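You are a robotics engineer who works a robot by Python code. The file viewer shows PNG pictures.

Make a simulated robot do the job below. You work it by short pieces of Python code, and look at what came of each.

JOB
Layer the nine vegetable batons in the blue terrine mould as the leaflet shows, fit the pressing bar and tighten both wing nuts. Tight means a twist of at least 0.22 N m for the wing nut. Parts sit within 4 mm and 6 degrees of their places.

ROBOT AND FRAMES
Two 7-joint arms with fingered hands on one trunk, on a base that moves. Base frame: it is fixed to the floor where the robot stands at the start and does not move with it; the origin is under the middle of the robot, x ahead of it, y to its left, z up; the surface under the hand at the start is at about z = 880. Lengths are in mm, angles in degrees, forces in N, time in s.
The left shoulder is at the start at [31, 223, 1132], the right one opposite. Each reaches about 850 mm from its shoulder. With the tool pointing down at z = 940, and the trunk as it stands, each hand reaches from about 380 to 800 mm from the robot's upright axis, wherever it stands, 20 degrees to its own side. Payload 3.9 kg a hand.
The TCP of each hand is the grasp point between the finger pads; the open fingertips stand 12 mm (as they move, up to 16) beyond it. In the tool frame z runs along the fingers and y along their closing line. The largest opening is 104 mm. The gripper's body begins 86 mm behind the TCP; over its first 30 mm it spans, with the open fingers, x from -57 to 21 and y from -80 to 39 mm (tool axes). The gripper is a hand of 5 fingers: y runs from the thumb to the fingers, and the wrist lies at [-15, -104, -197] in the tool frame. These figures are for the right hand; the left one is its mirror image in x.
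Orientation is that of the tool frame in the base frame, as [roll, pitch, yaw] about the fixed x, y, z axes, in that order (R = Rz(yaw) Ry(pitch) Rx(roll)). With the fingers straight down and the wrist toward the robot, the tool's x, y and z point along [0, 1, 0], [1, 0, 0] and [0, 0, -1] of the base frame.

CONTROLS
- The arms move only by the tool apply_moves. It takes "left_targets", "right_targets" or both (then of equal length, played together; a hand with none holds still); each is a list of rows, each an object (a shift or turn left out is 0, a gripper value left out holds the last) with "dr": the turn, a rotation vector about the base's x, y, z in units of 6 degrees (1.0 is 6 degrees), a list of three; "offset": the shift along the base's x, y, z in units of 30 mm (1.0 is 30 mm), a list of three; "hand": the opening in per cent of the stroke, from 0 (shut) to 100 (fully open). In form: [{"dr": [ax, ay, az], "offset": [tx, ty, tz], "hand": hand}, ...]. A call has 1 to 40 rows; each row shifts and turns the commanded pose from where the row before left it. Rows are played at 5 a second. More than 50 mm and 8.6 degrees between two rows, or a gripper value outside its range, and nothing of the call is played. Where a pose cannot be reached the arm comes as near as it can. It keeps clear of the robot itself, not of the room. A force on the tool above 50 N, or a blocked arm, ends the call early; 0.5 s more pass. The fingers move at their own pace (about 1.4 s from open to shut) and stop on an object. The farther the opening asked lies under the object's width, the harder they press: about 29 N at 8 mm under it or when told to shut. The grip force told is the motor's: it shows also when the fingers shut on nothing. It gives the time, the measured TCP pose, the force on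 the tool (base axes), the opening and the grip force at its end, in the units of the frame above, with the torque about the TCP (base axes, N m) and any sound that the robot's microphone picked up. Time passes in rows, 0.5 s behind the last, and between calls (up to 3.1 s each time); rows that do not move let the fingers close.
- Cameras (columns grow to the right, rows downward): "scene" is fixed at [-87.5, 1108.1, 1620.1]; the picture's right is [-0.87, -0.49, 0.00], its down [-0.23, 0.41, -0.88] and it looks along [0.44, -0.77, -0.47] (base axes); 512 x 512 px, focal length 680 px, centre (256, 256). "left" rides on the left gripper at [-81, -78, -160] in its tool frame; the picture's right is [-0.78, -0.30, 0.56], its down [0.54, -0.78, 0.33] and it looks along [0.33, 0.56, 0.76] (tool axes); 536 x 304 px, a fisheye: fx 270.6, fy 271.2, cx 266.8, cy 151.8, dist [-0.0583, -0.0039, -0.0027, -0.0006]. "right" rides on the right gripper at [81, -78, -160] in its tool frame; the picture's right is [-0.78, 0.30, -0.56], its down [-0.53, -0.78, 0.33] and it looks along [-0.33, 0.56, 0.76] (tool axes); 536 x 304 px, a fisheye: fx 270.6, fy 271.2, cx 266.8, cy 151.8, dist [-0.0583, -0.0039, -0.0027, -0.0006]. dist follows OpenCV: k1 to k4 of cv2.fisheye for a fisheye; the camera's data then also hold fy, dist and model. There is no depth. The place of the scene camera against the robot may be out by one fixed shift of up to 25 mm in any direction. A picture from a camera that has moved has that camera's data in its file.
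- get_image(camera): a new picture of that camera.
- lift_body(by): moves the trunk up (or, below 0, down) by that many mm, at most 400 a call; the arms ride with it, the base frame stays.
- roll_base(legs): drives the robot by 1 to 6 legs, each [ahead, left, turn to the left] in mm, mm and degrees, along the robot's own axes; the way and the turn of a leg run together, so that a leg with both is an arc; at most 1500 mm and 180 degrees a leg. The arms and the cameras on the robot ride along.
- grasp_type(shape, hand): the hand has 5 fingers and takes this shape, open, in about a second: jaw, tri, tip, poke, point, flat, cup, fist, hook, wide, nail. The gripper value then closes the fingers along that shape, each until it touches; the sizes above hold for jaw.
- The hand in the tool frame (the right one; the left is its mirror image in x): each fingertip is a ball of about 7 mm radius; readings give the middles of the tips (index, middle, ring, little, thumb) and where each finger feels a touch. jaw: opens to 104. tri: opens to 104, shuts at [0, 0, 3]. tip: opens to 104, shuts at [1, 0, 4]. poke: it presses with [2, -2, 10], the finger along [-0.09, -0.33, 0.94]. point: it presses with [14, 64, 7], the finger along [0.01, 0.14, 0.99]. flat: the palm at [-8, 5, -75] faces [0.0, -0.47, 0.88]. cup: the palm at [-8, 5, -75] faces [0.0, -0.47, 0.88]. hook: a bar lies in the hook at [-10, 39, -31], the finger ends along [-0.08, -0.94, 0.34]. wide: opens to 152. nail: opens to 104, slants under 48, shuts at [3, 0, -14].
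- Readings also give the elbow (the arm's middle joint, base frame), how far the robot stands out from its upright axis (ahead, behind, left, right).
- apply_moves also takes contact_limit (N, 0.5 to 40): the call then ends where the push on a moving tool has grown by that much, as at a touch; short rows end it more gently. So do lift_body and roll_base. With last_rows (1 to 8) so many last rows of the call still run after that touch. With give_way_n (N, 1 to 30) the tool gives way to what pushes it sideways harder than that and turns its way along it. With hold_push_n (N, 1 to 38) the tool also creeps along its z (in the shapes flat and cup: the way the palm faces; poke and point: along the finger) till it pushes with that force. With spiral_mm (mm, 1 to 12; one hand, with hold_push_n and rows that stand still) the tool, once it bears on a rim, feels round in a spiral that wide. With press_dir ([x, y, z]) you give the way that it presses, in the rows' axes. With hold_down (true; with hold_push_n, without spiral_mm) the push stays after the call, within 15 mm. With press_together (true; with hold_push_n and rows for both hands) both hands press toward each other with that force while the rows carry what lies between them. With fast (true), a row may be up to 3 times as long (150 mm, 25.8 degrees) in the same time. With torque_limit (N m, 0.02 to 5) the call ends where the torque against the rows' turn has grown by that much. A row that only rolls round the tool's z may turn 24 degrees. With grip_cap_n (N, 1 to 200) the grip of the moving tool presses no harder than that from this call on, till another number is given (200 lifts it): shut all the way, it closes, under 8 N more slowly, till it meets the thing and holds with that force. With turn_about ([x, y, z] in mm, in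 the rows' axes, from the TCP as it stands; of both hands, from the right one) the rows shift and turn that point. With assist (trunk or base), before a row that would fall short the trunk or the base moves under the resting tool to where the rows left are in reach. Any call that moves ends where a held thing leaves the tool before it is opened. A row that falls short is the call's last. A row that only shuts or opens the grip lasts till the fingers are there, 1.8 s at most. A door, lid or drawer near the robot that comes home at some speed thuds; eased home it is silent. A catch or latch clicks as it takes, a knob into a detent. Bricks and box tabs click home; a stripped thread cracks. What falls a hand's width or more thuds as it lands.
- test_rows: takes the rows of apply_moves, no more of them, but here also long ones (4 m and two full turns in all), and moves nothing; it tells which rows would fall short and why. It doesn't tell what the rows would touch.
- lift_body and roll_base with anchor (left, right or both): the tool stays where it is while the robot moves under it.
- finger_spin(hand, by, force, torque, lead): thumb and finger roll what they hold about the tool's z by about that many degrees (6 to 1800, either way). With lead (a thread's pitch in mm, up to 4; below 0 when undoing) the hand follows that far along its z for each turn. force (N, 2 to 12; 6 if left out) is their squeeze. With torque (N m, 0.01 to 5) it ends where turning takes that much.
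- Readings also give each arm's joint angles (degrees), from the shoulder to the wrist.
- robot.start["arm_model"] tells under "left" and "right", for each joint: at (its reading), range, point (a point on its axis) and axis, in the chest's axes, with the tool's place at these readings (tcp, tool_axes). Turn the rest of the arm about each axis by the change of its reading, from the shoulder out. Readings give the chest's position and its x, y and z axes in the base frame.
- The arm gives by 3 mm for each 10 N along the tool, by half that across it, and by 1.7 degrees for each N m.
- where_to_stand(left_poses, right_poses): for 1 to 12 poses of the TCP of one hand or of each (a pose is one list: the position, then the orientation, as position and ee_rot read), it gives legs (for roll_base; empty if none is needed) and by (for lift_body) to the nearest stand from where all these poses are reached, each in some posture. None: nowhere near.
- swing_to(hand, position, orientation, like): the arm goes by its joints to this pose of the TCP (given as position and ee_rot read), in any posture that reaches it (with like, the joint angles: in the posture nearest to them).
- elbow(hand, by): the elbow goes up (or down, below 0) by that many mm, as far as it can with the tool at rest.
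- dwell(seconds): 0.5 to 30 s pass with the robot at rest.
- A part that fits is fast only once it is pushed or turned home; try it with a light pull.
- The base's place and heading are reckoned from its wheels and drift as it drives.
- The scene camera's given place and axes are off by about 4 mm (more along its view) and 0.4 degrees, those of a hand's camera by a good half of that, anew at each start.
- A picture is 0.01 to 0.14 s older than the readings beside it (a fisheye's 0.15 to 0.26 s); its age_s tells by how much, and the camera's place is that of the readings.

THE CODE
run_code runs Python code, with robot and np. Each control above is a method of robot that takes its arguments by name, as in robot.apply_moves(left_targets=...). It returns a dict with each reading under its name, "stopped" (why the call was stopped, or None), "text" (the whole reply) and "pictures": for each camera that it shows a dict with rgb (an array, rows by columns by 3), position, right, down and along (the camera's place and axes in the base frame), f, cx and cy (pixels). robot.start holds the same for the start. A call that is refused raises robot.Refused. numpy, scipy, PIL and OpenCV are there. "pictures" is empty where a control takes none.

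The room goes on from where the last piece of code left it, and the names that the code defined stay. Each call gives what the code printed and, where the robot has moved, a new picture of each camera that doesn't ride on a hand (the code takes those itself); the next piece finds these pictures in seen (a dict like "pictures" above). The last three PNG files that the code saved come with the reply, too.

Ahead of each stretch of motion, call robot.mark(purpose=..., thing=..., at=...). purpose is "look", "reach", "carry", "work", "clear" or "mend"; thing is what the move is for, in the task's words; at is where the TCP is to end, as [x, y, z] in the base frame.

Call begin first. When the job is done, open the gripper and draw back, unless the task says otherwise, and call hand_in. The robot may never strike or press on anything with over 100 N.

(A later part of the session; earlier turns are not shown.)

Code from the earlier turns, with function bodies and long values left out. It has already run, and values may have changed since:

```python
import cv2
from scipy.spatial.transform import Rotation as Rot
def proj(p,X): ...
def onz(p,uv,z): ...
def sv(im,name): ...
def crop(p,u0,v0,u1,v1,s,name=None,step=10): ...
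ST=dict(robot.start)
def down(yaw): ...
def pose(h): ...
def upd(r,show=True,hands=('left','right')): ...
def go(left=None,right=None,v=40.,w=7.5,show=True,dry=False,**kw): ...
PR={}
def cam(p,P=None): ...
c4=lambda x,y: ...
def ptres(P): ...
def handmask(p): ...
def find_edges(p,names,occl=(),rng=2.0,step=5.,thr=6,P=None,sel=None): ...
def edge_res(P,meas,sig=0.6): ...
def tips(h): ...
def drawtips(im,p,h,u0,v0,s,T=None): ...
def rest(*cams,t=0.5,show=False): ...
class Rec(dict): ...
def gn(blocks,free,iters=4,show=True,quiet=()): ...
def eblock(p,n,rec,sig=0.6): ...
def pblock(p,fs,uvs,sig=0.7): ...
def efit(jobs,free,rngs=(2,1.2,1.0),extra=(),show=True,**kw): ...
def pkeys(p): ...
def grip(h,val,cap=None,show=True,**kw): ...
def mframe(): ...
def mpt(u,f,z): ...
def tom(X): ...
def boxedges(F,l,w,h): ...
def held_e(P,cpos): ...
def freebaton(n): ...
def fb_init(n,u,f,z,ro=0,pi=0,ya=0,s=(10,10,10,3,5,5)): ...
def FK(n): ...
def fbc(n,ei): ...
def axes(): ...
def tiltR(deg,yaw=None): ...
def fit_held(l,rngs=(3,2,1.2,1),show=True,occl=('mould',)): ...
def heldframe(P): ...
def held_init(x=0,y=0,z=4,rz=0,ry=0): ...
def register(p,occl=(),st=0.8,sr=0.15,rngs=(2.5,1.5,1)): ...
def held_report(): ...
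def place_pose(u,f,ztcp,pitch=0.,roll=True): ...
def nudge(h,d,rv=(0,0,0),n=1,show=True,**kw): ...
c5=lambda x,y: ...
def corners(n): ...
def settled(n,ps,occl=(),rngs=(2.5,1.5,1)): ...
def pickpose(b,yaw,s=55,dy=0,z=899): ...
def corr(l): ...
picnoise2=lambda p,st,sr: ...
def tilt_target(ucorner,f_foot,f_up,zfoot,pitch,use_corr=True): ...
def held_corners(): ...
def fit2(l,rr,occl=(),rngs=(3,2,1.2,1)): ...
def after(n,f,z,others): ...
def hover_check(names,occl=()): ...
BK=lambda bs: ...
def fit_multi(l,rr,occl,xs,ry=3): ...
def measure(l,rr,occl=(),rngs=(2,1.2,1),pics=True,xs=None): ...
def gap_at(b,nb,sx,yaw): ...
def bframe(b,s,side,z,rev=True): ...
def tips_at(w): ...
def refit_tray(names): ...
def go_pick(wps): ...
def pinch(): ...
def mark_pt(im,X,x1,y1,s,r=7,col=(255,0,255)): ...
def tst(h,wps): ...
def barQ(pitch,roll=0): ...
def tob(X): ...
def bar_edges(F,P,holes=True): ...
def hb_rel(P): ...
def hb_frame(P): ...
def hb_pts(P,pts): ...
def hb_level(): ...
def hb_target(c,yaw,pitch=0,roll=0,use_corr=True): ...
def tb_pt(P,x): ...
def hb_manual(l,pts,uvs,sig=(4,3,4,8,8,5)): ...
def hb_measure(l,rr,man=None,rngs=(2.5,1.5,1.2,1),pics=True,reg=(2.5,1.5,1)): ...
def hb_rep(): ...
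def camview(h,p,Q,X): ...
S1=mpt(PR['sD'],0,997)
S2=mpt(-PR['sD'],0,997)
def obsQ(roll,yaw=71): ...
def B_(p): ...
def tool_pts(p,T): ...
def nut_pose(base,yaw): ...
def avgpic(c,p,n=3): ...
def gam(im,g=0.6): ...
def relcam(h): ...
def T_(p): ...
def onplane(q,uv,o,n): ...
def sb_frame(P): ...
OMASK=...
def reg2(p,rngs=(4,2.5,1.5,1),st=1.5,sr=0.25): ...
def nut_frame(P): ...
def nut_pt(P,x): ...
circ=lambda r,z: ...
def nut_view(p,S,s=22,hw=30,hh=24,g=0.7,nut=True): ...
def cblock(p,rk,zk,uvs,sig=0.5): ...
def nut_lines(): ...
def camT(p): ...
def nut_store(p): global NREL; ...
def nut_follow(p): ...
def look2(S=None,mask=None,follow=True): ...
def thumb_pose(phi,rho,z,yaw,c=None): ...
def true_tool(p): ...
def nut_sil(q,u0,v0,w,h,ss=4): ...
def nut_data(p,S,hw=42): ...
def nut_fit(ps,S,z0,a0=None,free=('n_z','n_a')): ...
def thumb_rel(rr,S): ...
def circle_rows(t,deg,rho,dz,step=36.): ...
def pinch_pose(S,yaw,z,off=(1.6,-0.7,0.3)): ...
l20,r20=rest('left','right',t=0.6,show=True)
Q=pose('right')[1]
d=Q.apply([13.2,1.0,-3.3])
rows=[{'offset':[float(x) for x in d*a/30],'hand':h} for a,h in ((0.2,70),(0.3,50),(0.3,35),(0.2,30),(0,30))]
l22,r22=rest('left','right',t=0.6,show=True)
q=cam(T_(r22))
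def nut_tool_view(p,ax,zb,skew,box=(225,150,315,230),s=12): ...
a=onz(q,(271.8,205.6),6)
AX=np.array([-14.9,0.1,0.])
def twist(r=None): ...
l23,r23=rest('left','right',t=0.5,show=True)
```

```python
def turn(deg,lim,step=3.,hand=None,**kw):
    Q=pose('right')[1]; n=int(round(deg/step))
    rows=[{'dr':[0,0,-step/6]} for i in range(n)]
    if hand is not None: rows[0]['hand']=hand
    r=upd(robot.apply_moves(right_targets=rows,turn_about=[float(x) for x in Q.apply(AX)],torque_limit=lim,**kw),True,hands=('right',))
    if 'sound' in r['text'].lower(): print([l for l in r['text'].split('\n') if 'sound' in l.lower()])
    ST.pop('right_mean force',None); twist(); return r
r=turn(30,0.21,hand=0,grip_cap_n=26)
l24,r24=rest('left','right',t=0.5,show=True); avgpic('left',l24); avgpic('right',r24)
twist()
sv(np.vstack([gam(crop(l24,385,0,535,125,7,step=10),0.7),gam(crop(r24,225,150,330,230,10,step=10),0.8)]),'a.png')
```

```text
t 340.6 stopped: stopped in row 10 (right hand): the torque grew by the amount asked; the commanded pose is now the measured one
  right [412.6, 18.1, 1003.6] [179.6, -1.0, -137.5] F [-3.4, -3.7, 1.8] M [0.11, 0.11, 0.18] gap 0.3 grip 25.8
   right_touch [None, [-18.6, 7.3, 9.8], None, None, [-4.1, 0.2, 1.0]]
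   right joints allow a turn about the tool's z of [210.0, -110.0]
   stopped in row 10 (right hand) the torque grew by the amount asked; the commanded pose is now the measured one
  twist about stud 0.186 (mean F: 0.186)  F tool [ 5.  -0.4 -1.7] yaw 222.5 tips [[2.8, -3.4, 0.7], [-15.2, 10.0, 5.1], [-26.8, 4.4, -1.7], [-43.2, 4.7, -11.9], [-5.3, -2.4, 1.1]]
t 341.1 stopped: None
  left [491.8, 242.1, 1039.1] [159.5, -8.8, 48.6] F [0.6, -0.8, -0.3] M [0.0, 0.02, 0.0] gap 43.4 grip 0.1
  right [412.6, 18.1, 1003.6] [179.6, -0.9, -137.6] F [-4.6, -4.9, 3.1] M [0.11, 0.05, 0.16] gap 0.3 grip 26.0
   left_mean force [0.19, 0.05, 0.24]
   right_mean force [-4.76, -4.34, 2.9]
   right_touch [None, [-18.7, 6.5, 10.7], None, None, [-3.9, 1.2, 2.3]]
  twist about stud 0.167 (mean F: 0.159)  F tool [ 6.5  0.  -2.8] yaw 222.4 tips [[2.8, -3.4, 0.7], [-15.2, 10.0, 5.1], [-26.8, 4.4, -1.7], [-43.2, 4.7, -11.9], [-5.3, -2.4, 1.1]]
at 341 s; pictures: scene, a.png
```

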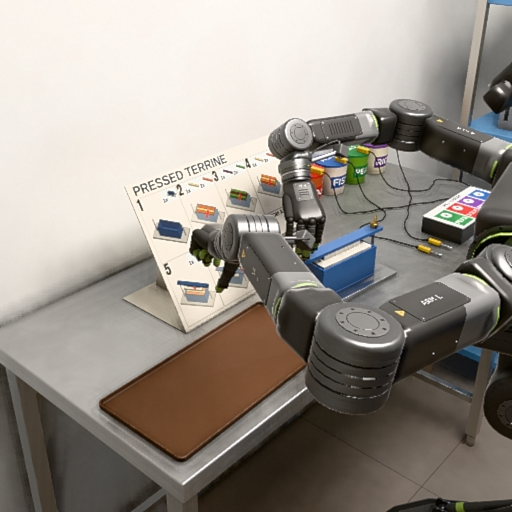

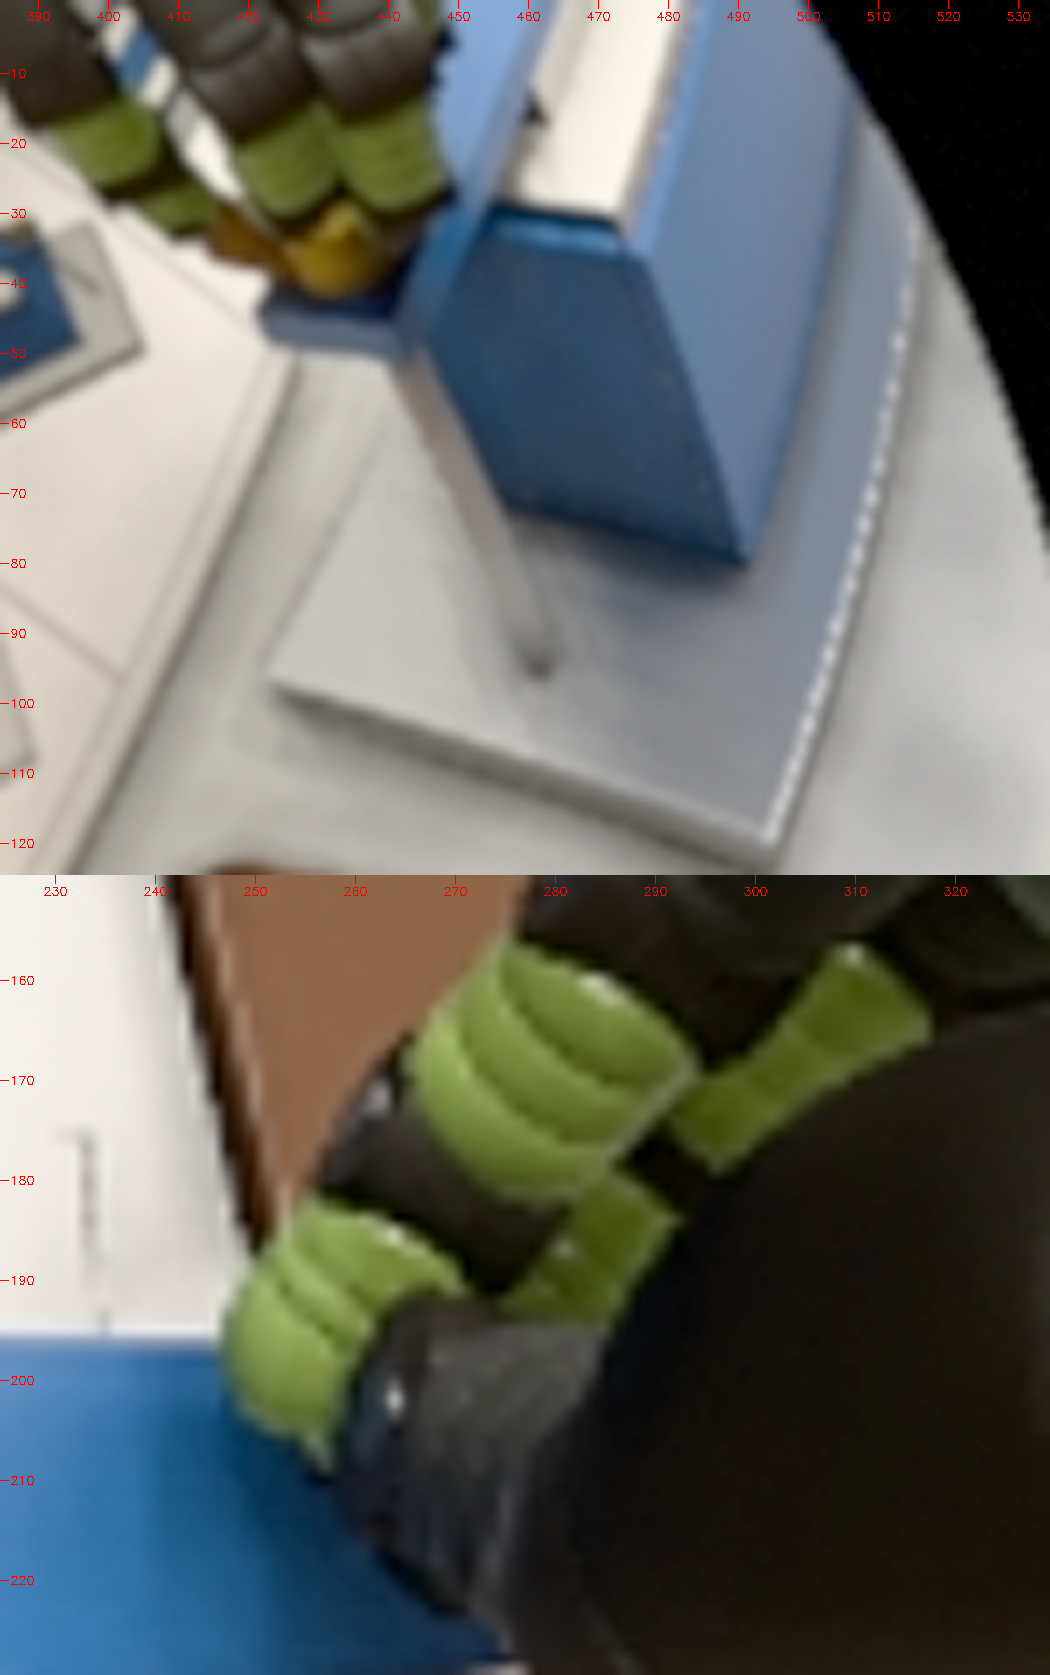

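```python
LMF=OMASK+[[(340,0),(462,0),(462,30),(448,42),(425,43),(410,42),(360,40)]]
l24['maskpoly']=LMF; reg2(l24); l23['maskpoly']=LMF; reg2(l23)
t_=tom(S1); PR['n_u'],PR['n_f'],PR['n_rx'],PR['n_ry'],PR['n_z']=t_[0],t_[1],0,0,985.5
ims=[]
for a in (20,35,50,65):
    PR['n_a']=a; ims.append(nut_view(l24,S1,s=12,hw=24,hh=24))
sv(np.vstack([np.hstack(ims[:2]),np.hstack(ims[2:])]),'a.png')
sv(gam(crop(l24,400,10,460,55,18,step=5),0.6),'b.png')
sc=avgpic('scene') if False else seen['scene']
sv(gam(crop(sc,270,205,350,275,13,step=10),0.8),'c.png')
```

```text
reg left [ 2.12 -0.22  0.61 -0.09 -0.01 -0.3 ]
 reg left [ 1.74 -0.02  0.06 -0.11  0.01 -0.33]
at 341 s; pictures: a.png, b.png, c.png
```

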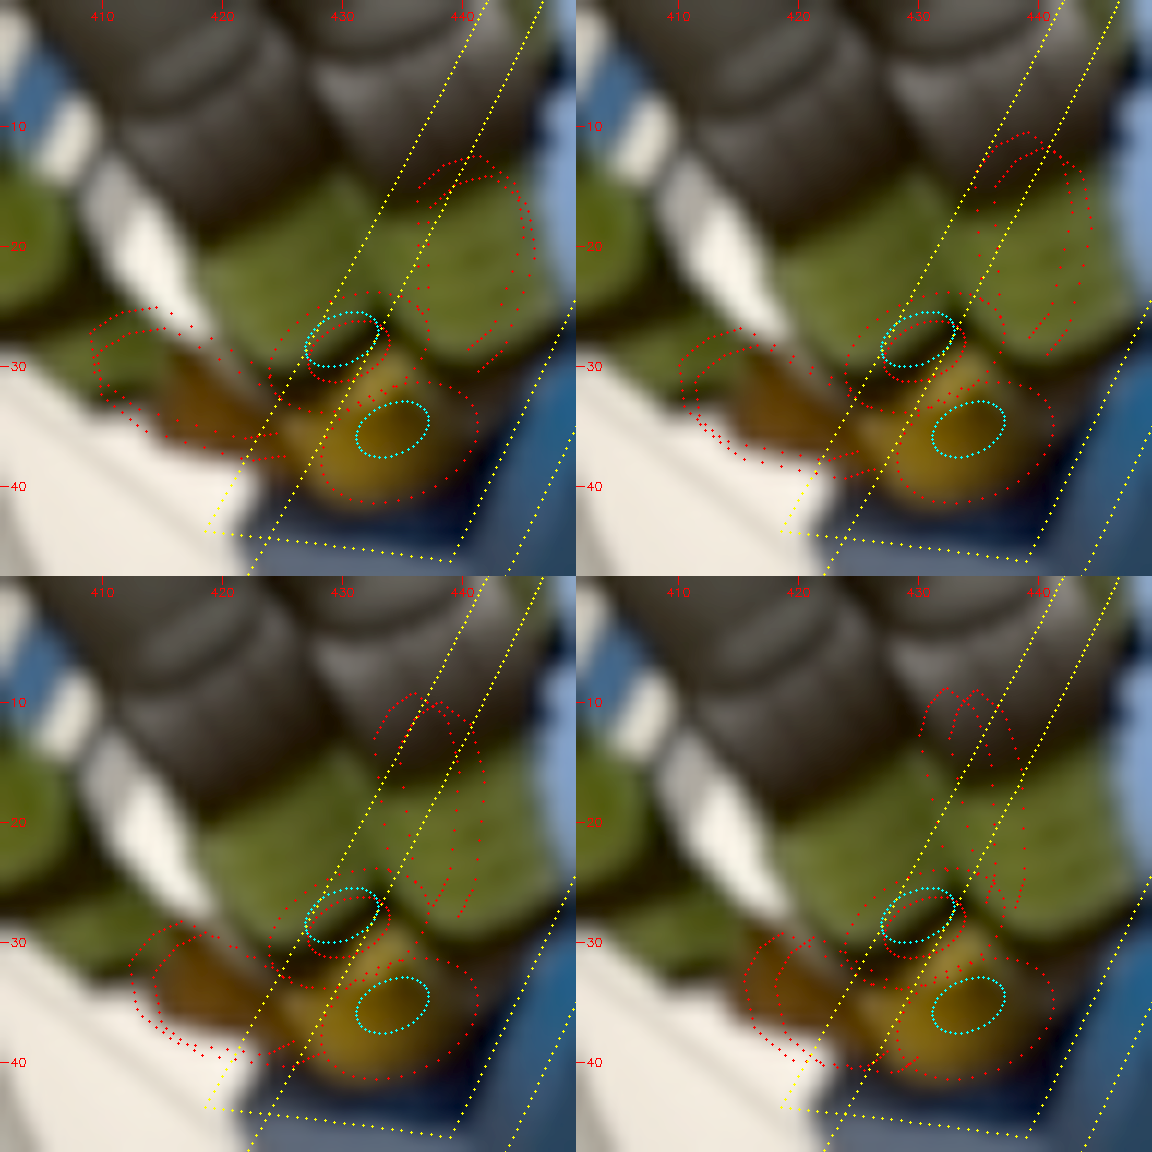

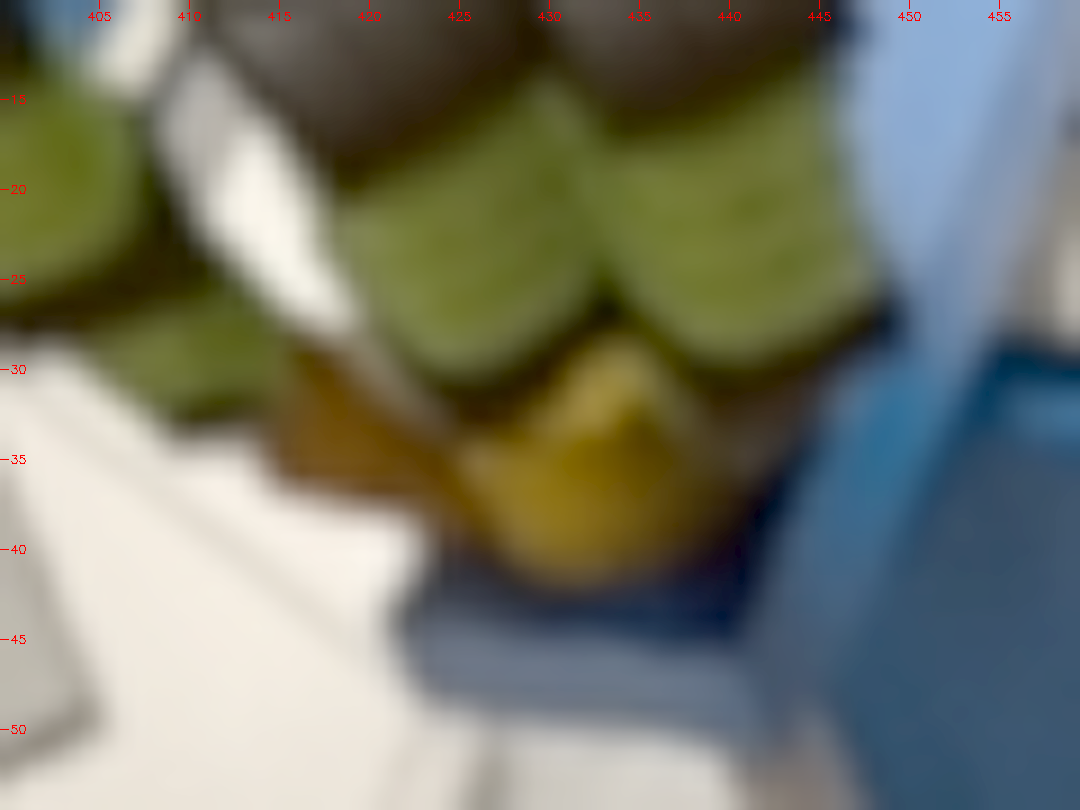

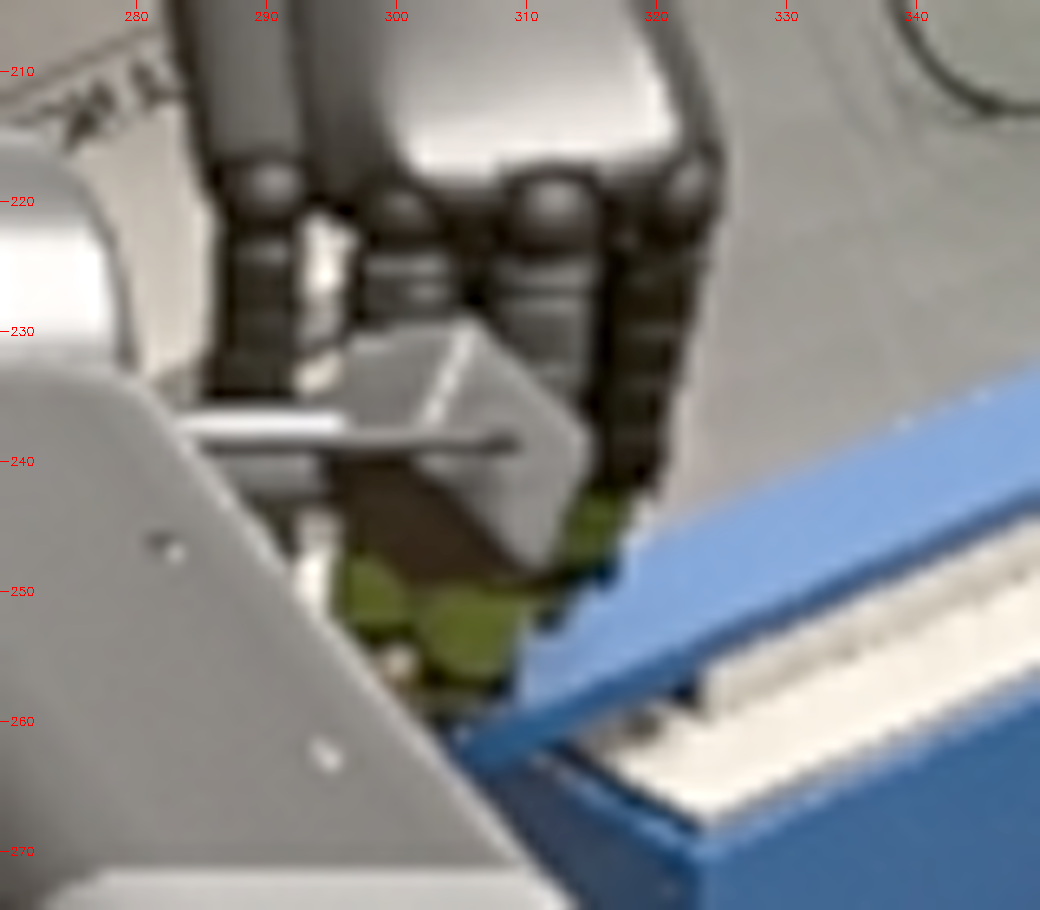

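```python
r=turn(36,0.14,step=2.)
l25,r25=rest('left','right',t=0.5,show=True); avgpic('left',l25); avgpic('right',r25)
twist()
l25['maskpoly']=LMF; reg2(l25)
PR['n_a']=ST['right_ee_rot'][2]%180
sv(np.vstack([nut_view(l25,S1,s=14,hw=36,hh=24),gam(crop(r25,235,165,307,225,14,step=10),0.8)]),'a.png')
```

```text
t 345.8 stopped: None
  right [409.2, 22.7, 1003.2] [179.6, -1.2, -173.1] F [-3.8, -9.2, 4.3] M [0.06, -0.04, 0.17] gap 0.1 grip 26.3
   right_touch [None, [-10.8, 6.6, 5.5], [-31.7, 5.9, 1.7], None, [-1.1, 0.2, 1.4]]
   right joints allow a turn about the tool's z of [160.0, -140.0]
  twist about stud 0.299 (mean F: 0.299)  F tool [ 5.  -8.6 -4.3] yaw 186.9 tips [[4.9, -5.4, 0.5], [-10.2, 11.4, 4.9], [-27.4, 2.2, -1.6], [-42.4, 2.2, -11.8], [-3.9, -3.2, 0.8]]
t 346.3 stopped: None
  left [491.7, 240.3, 1039.1] [159.5, -8.8, 48.6] F [-0.3, 0.7, -0.1] M [-0.04, -0.05, 0.05] gap 43.4 grip 0.1
  right [409.2, 22.7, 1003.1] [179.6, -1.2, -173.1] F [-4.9, -8.7, 3.2] M [0.06, -0.03, 0.2] gap 0.1 grip 26.0
   left_mean force [-0.16, -0.32, 0.03]
   right_mean force [-4.45, -8.88, 3.09]
   right_touch [None, [-11.0, 7.0, 4.7], [-31.7, 6.1, 3.1], None, [-1.1, 0.1, 1.6]]
  twist about stud 0.319 (mean F: 0.323)  F tool [ 5.5 -8.3 -3. ] yaw 186.9 tips [[4.9, -5.4, 0.5], [-10.2, 11.4, 4.9], [-27.4, 2.2, -1.6], [-42.4, 2.2, -11.8], [-3.9, -3.2, 0.8]]
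 reg left [ 1.74 -0.86  0.45 -0.08  0.   -0.31]
at 346 s; pictures: scene, a.png
```

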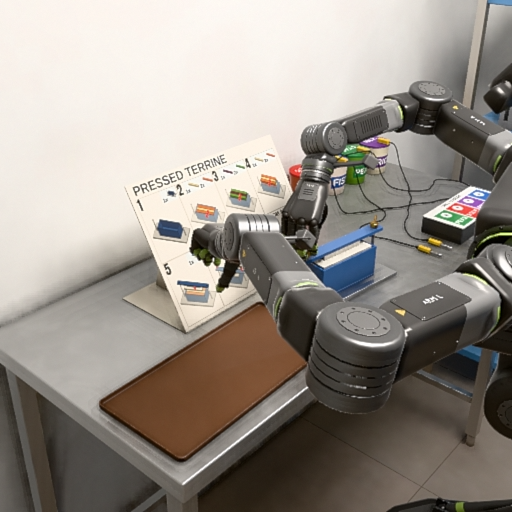

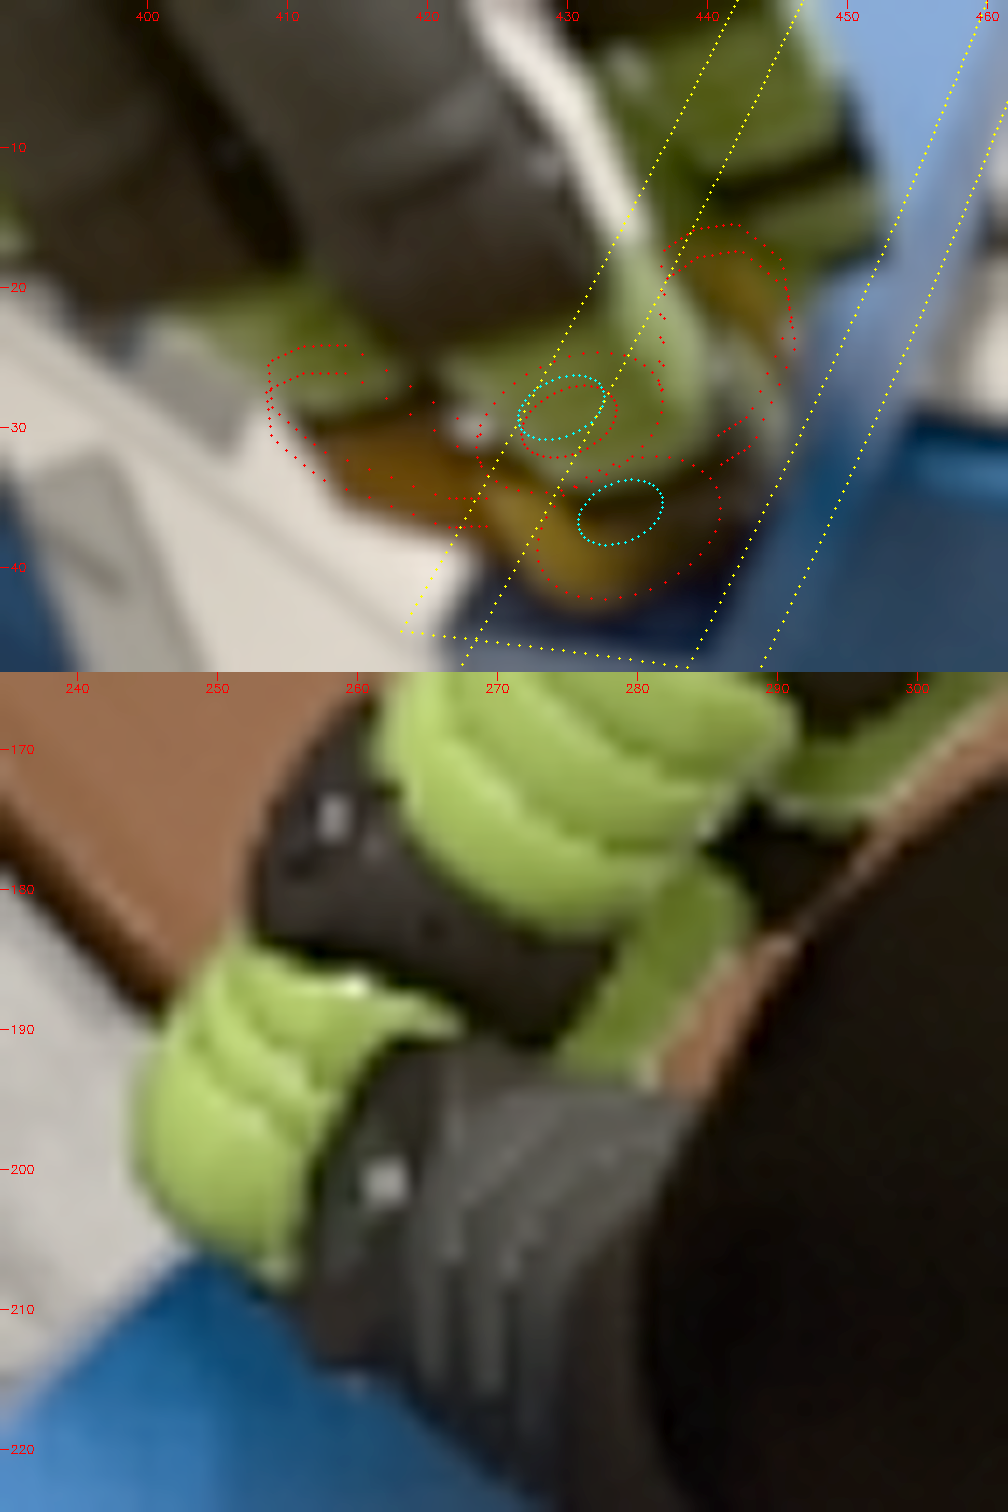

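```python
stud1=r22['tcp'][0]+down(246.1).apply(AX); print('stud in reading coords',stud1.round(1))
def twist2(stud,r=None):
    r=r or ST; p=np.array(r['right_position'],float); F=np.array(r.get('right_mean force',r['right_force']),float); M=np.array(r['right_moment'],float)
    Q=Rot.from_euler('xyz',r['right_ee_rot'],degrees=True)
    v=M[2]+np.cross((p-stud)/1000,F)[2]; print('  twist (true lever) %.3f'%v,'stud in tool',Q.inv().apply(stud-p)[:2].round(1)); return v
twist2(stud1)
def jaw_pose(S,yaw,z,ax=(-14.5,0,0),off=(0.8,0.3,0.2)):
    Q=down(yaw); return np.array([S[0],S[1],z])-Q.apply(ax)-np.array(off),Q
p0,R0=pose('right')
wps=[(p0+[6,3,22],down(189),35),(np.array([395,-60,1040.]),down(222),32),(*jaw_pose(S2,263,1030),30),(*jaw_pose(S2,270,1012),30)]
print(tst('right',wps+[jaw_pose(S2,a,1002.8) for a in range(270,110,-20)]))
sv(np.hstack([gam(crop(r20,0,30,50,85,10,step=10),0.8),gam(crop(r22,0,30,50,85,10,step=10),0.8)]),'a.png')
```

```text
stud in reading coords [ 430.7   30.3 1002.7]
  twist (true lever) 0.358 stud in tool [-22.3   4.9]
every row is in reach
right fingertips at the last pose, as now bent (base frame): [[341.0, -170.0, 1002.0], [363.0, -172.0, 997.0], [367.0, -190.0, 1005.0], [377.0, -202.0, 1015.0], [348.0, -175.0, 1001.0]]
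at 346 s; pictures: scene, a.png
```

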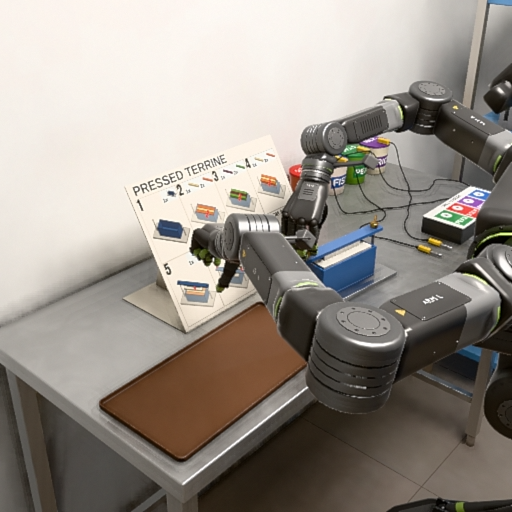

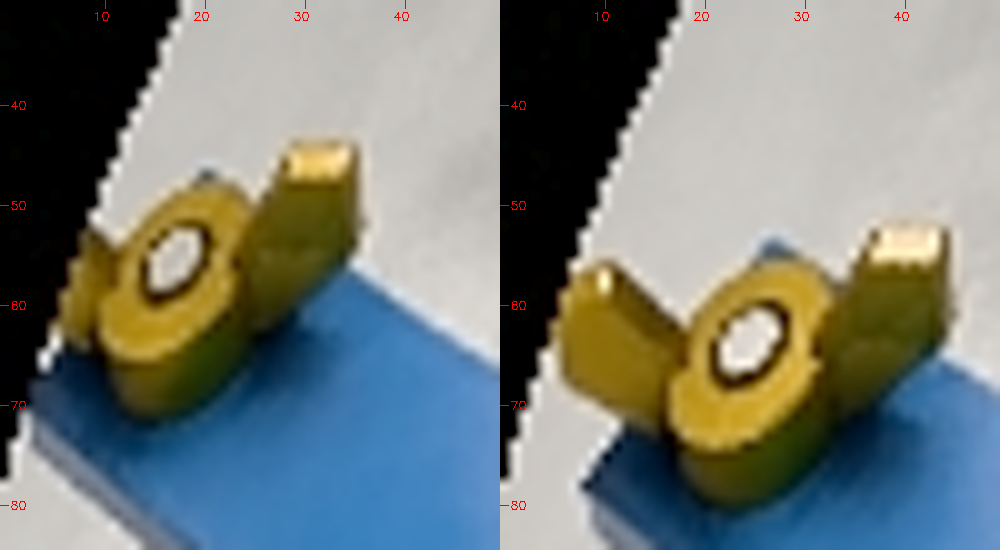

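```python
robot.mark(purpose='clear',thing='second wing nut',at=[415,26,1025])
r=grip('right',34)
p0,R0=pose('right')
wps=[(p0+[0,-2,22],down(190),34),(np.array([395,-60,1040.]),down(222),32),(*jaw_pose(S2,263,1030),30),(*jaw_pose(S2,270,1002.8),30)]
robot.mark(purpose='reach',thing='first wing nut',at=[float(x) for x in wps[-1][0].round(0)])
r=go(right=wps,v=32,w=8)
l26,r26=rest('left','right',t=0.6,show=True); avgpic('left',l26); avgpic('right',r26)
print(ST['right_fingertips'])
l26['maskpoly']=OMASK; reg2(l26); nut_fit([l26],S1,985.5)
sv(np.vstack([nut_view(l26,S1,s=14,hw=38,hh=24),nut_tool_view(r26,(-14.5,0),16.2,15,box=(235,170,311,230),s=14)]),'a.png')
sv(cv2.resize(r26['rgb'],None,fx=2,fy=2,interpolation=cv2.INTER_CUBIC),'b.png')
```

```text
t 348.3 stopped: None
  right [408.4, 24.7, 1002.5] [179.7, -1.2, -173.1] F [-0.1, -0.4, -0.2] M [0.01, -0.01, 0.01] gap 35.6 grip 0.0
   left_mean force [0.18, 0.02, 0.23]
   right_mean force [-1.24, -1.75, 0.94]
   right joints allow a turn about the tool's z of [170.0, -140.0]
  tips [[6.3, 24.1, 4.2], [-12.1, 24.7, 3.6], [-26.5, 26.0, -0.6], [-41.9, 27.0, -12.2], [0.8, -25.6, 3.4]]
t 351.2 stopped: None
  right [360.6, -198.9, 1003.6] [179.9, 0.2, -90.5] F [-0.4, -0.2, 0.2] M [0.01, 0.0, -0.02] gap 32.4 grip 0.0
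   right joints allow a turn about the tool's z of [270.0, -70.0]
t 351.8 stopped: None
  left [492.4, 242.6, 1039.1] [159.5, -8.6, 48.5] F [-0.4, -0.1, 0.3] M [0.01, -0.03, 0.02] gap 43.4 grip 0.1
  right [360.6, -198.8, 1003.8] [179.9, 0.2, -90.6] F [-0.6, 0.1, 1.1] M [-0.01, -0.03, -0.02] gap 32.4 grip 0.0
   left_mean force [0.0, 0.12, -0.11]
   right_mean force [0.12, -0.11, 0.29]
[[5.9, 23.2, 3.3], [-10.0, 21.7, 4.7], [-27.1, 22.8, -0.2], [-43.1, 25.1, -12.0], [-0.4, -22.6, 3.1]]
 reg left [-1.02  0.67  1.5  -0.28  0.26 -0.44]
 nut {'n_z': 985.69, 'n_a': 12.62} each []
at 352 s; pictures: scene, a.png, b.png
```

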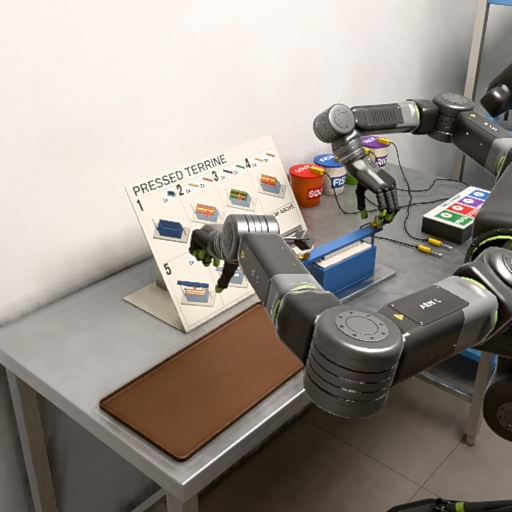

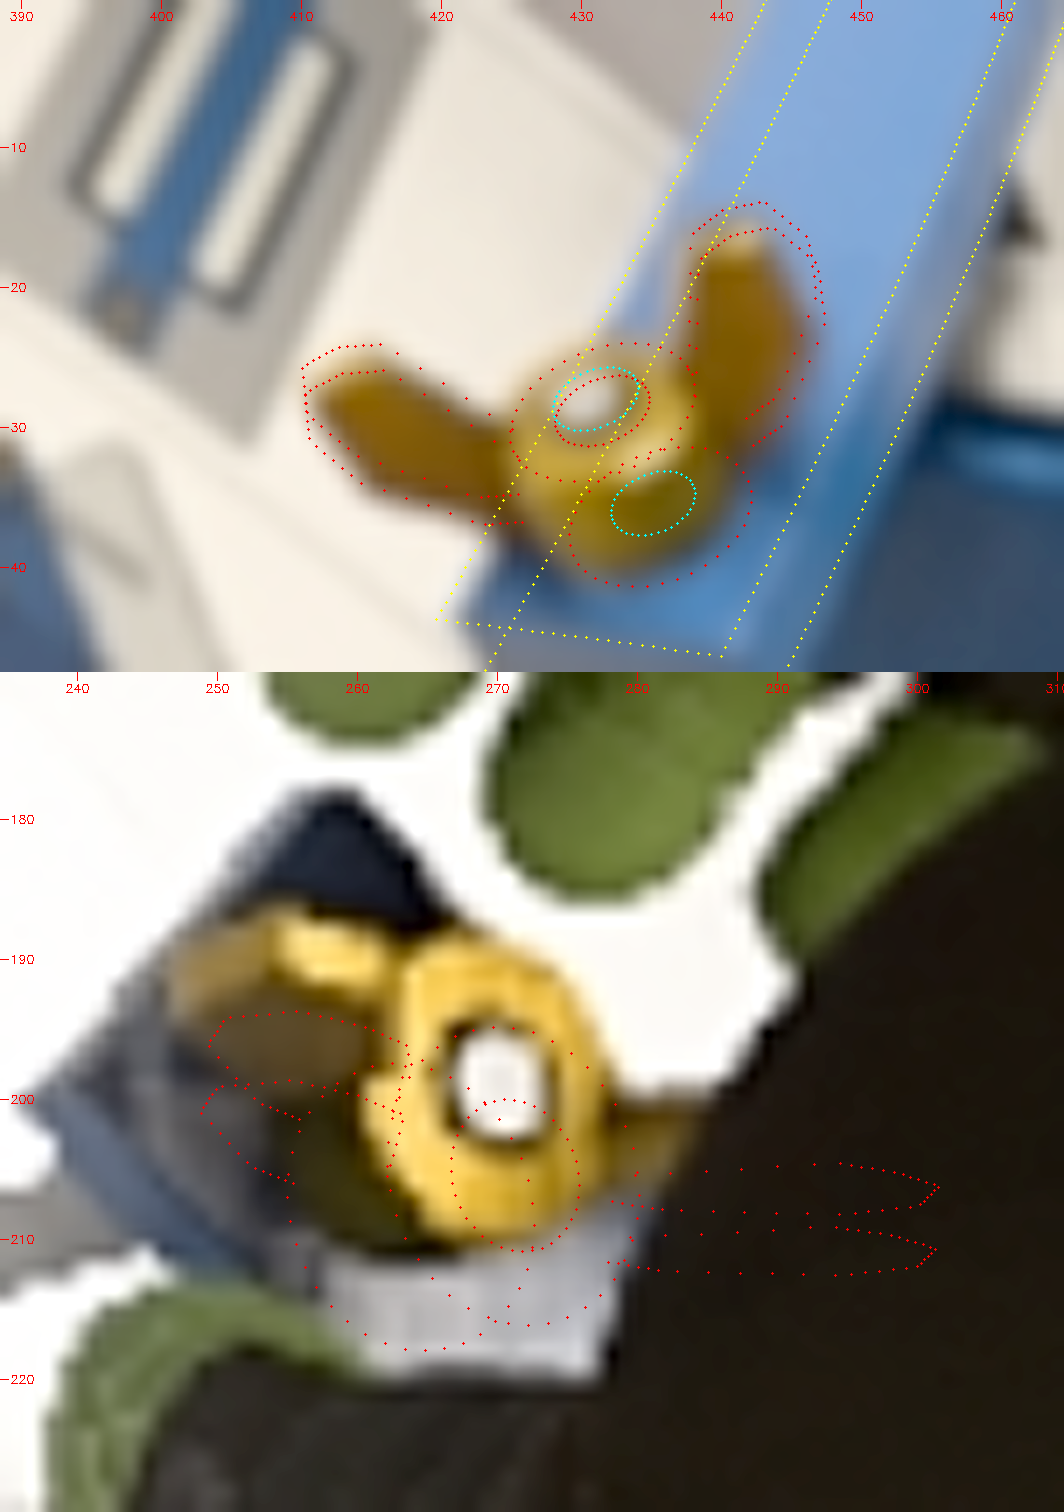

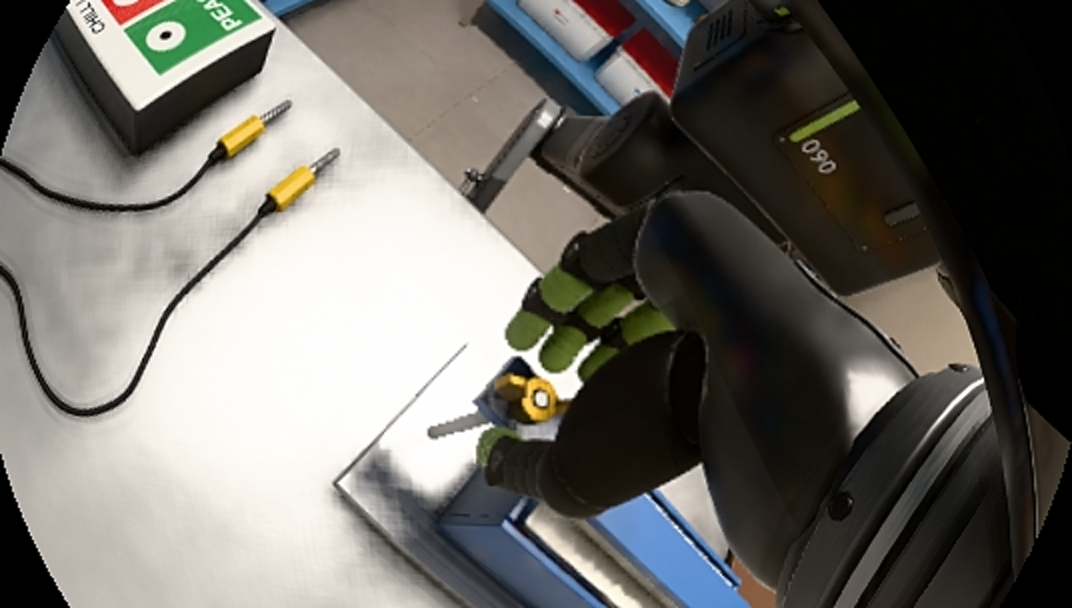

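```python
q=cam(T_(r26)); a=onz(q,(270,198.8),7.0); print(a.round(1))
Q=pose('right')[1]; d=Q.apply([a[0]+14.5,a[1]-0.0,0.8]); print(d.round(1))
robot.mark(purpose='work',thing='first wing nut',at=[float(x) for x in (pose('right')[0]+d).round(0)])
rows=[{'offset':[float(x) for x in d*0.5/30],'hand':26},{'offset':[float(x) for x in d*0.5/30],'hand':20},{'hand':4}]
r=upd(robot.apply_moves(right_targets=rows,grip_cap_n=28),True,hands=('right',))
r27=rest('right',t=0.5,show=True)
if isinstance(r27,(list,tuple)): r27=r27[0]
AX=np.array([-14.5,0,0.]); stud2=r26['tcp'][0]+Q.apply(a); print(stud2.round(1))
twist(); twist2(stud2)
sv(gam(crop(r27,235,165,311,230,14,step=10),0.8),'a.png')
```

```text
[-12.1   4.8   7. ]
[-4.8 -2.4 -0.8]
t 353.8 stopped: None
  right [354.0, -201.4, 1002.3] [179.9, 0.3, -90.5] F [0.7, 0.0, 0.9] M [0.01, 0.03, 0.06] gap 11.0 grip 9.7
   right_touch [None, [-13.9, 8.3, 8.0], [-29.1, 5.0, 0.0], None, [0.9, -5.5, 2.3]]
   right joints allow a turn about the tool's z of [160.0, -70.0]
t 354.3 stopped: None
  left [492.4, 242.6, 1039.1] [159.5, -8.6, 48.5] F [-0.7, -0.5, 0.1] M [-0.01, -0.03, 0.0] gap 43.4 grip 0.0
  right [354.0, -201.3, 1002.5] [179.8, 0.3, -90.4] F [0.3, -1.5, 2.0] M [0.03, 0.08, 0.11] gap 8.0 grip 13.7
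   left_mean force [-0.1, 0.04, 0.08]
   right_mean force [0.25, -0.53, 1.3]
   right_touch [[5.1, -0.4, 2.5], [-12.4, 8.5, 7.7], [-27.6, 4.0, 0.2], None, [1.1, -5.1, 2.3]]
[ 355.9 -186.7  996.9]
  twist about stud 0.115 (mean F: 0.114)  F tool [ 0.5 -0.2 -1.3] yaw 269.6 tips [[6.6, 3.7, 1.9], [-10.7, 10.9, 4.1], [-27.3, 8.8, 0.6], [-42.9, 7.4, -12.1], [0.1, -10.0, 2.1]]
  twist (true lever) 0.115 stud in tool [-14.6  -1.8]
at 354 s; pictures: scene, a.png
```

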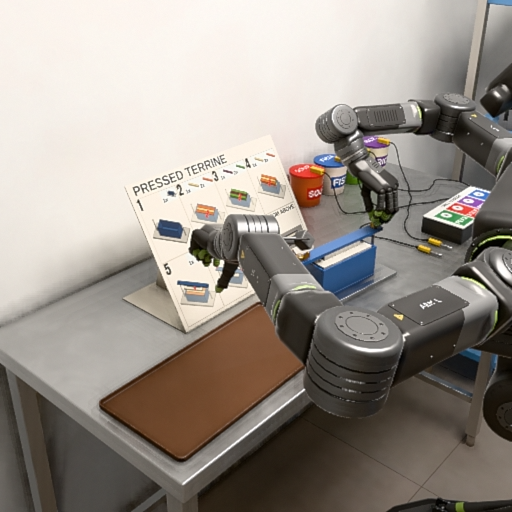

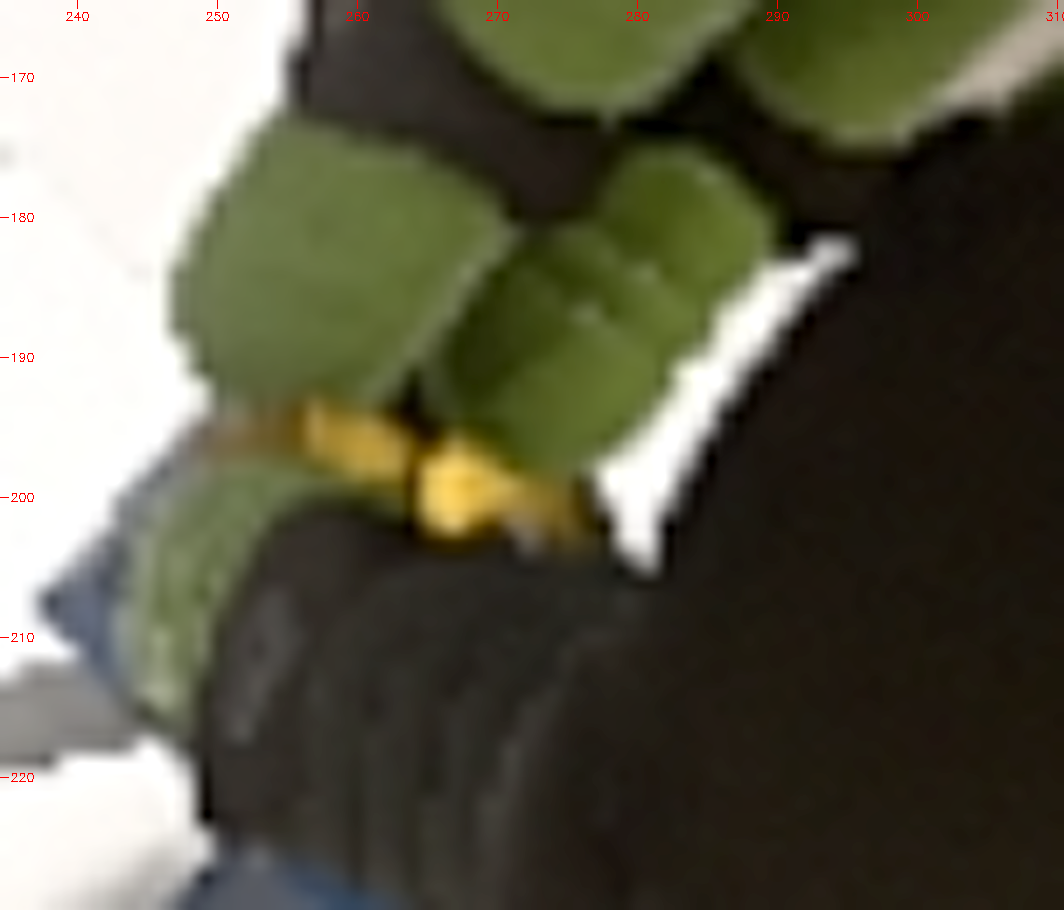

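```python
r=turn(60,0.21,step=2.5); twist2(stud2)
l28,r28=rest('left','right',t=0.5,show=True); avgpic('right',r28)
twist(); twist2(stud2)
sv(gam(crop(r28,235,165,311,230,14,step=10),0.8),'a.png')
```

```text
t 359.8 stopped: None
  right [340.3, -193.8, 1003.2] [179.9, 0.1, -150.0] F [-1.5, -0.1, 3.7] M [0.07, 0.03, 0.22] gap 6.0 grip 7.0
   right_touch [None, [-14.1, 8.7, 8.4], [-29.1, 6.2, 0.0], None, [1.0, -7.3, 1.9]]
   right joints allow a turn about the tool's z of [90.0, -130.0]
  twist about stud 0.210 (mean F: 0.210)  F tool [ 1.3  0.7 -3.7] yaw 210.0 tips [[5.5, 5.1, 2.4], [-10.7, 10.9, 4.1], [-27.1, 10.5, 0.2], [-42.4, 6.3, -12.8], [-1.1, -13.0, 3.2]]
  twist (true lever) 0.211 stud in tool [-17.1  -1.6]
t 360.3 stopped: None
  left [491.7, 241.6, 1039.7] [159.5, -8.8, 48.7] F [-0.2, -0.4, -0.1] M [-0.02, -0.01, 0.01] gap 43.4 grip 0.0
  right [340.2, -193.7, 1003.3] [179.8, 0.2, -150.1] F [-0.6, -0.8, 3.2] M [0.05, 0.04, 0.21] gap 5.9 grip 6.6
   left_mean force [-0.47, 0.19, 0.28]
   right_mean force [-1.44, -0.61, 3.26]
   right_touch [None, [-14.9, 8.1, 8.8], [-30.1, 5.6, 0.8], None, [1.4, -6.5, 2.5]]
  twist about stud 0.216 (mean F: 0.207)  F tool [ 1.5  0.2 -3.3] yaw 209.9 tips [[5.5, 5.1, 2.4], [-11.4, 10.6, 4.5], [-27.1, 10.5, 0.2], [-42.4, 6.3, -12.8], [-1.1, -13.0, 3.2]]
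  twist (true lever) 0.209 stud in tool [-17.1  -1.8]
at 360 s; pictures: scene, a.png
```

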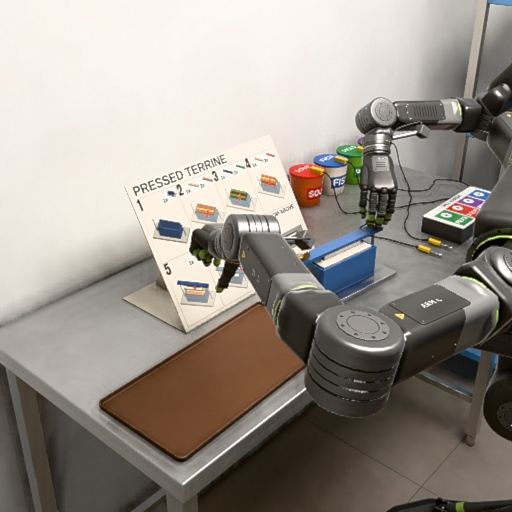

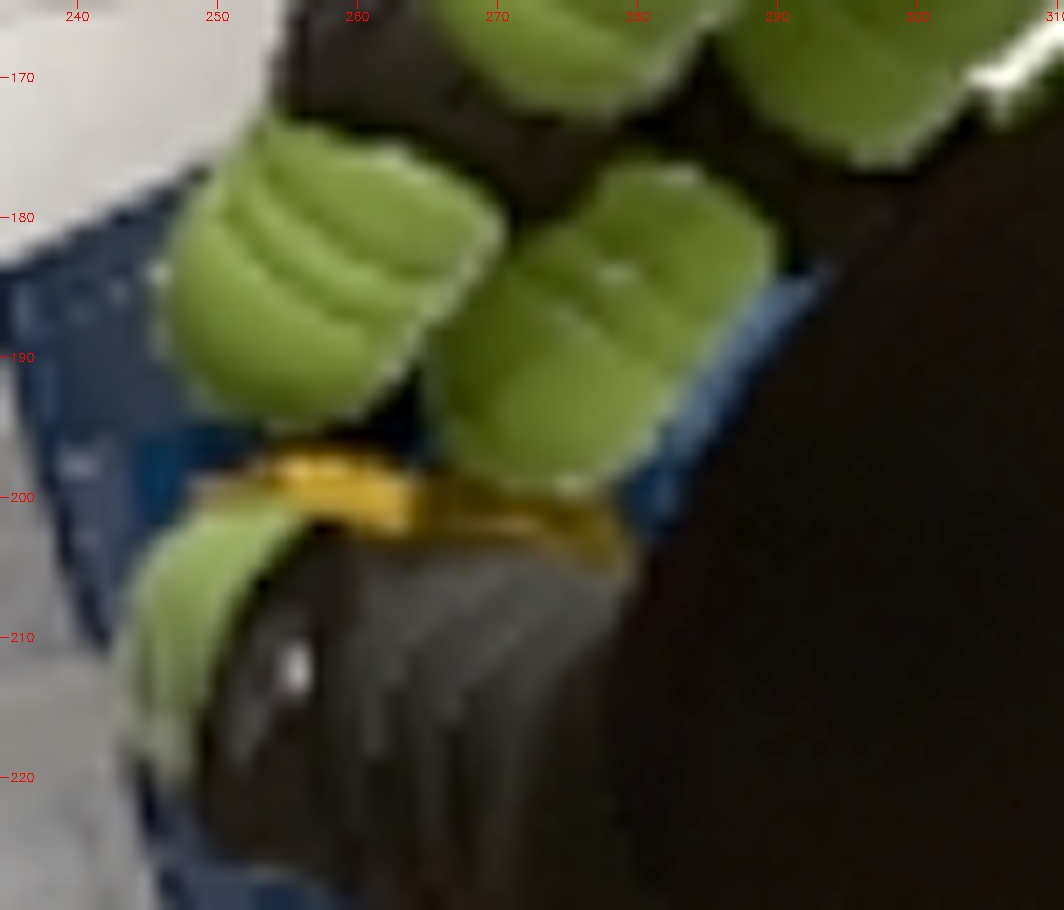

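```python
r=turn(60,0.13,step=2.5); twist2(stud2)
l29,r29=rest('left','right',t=0.5,show=True); avgpic('right',r29); avgpic('left',l29)
twist(); twist2(stud2)
l29['maskpoly']=OMASK; reg2(l29); nut_fit([l29],S1,985.5,a0=12)
sv(np.vstack([nut_view(l29,S1,s=14,hw=38,hh=24),gam(crop(r29,235,165,311,230,14,step=10),0.8)]),'a.png')
```

```text
t 367.9 stopped: stopped in row 21 (right hand): the torque grew by the amount asked; the commanded pose is now the measured one
  right [341.0, -182.7, 1004.2] [179.7, 0.8, 160.6] F [-0.2, -3.5, 2.1] M [0.03, 0.0, 0.36] gap 7.6 grip 12.0
   right_touch [None, [-13.2, 9.1, 10.6], [-30.4, 12.7, 0.3], None, [1.5, -9.5, 2.6]]
   right joints allow a turn about the tool's z of [40.0, -180.0]
   stopped in row 21 (right hand) the torque grew by the amount asked; the commanded pose is now the measured one
  twist about stud 0.409 (mean F: 0.409)  F tool [-1.  -3.4 -2.1] yaw 160.6 tips [[6.4, 2.2, 1.7], [-10.5, 11.8, 5.2], [-28.5, 16.7, 0.3], [-42.4, 6.3, -12.8], [-1.0, -13.2, 2.7]]
  twist (true lever) 0.413 stud in tool [-15.3   1.2]
t 368.4 stopped: None
  left [491.3, 239.8, 1038.7] [159.5, -8.8, 48.7] F [-0.6, -0.2, 0.9] M [-0.02, 0.02, 0.01] gap 43.4 grip 0.0
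  right [341.0, -182.7, 1004.2] [179.7, 0.7, 160.6] F [-0.2, -3.5, 1.1] M [0.01, -0.03, 0.32] gap 7.6 grip 11.6
   left_mean force [0.02, -0.09, -0.21]
   right_mean force [0.27, -2.48, 0.76]
   right_touch [None, [-11.5, 9.0, 10.2], [-28.7, 12.3, -0.1], None, [1.4, -10.0, 3.3]]
  twist about stud 0.369 (mean F: 0.353)  F tool [-1.1 -2.2 -0.8] yaw 160.6 tips [[6.4, 2.2, 1.7], [-10.5, 11.8, 5.2], [-28.5, 16.7, 0.3], [-42.4, 6.3, -12.8], [-1.0, -13.2, 2.7]]
  twist (true lever) 0.356 stud in tool [-15.3   1.2]
 reg left [-0.55  0.62  1.36 -0.21  0.19 -0.41]
 nut {'n_z': 985.77, 'n_a': 13.56} each []
at 368 s; pictures: scene, a.png
```

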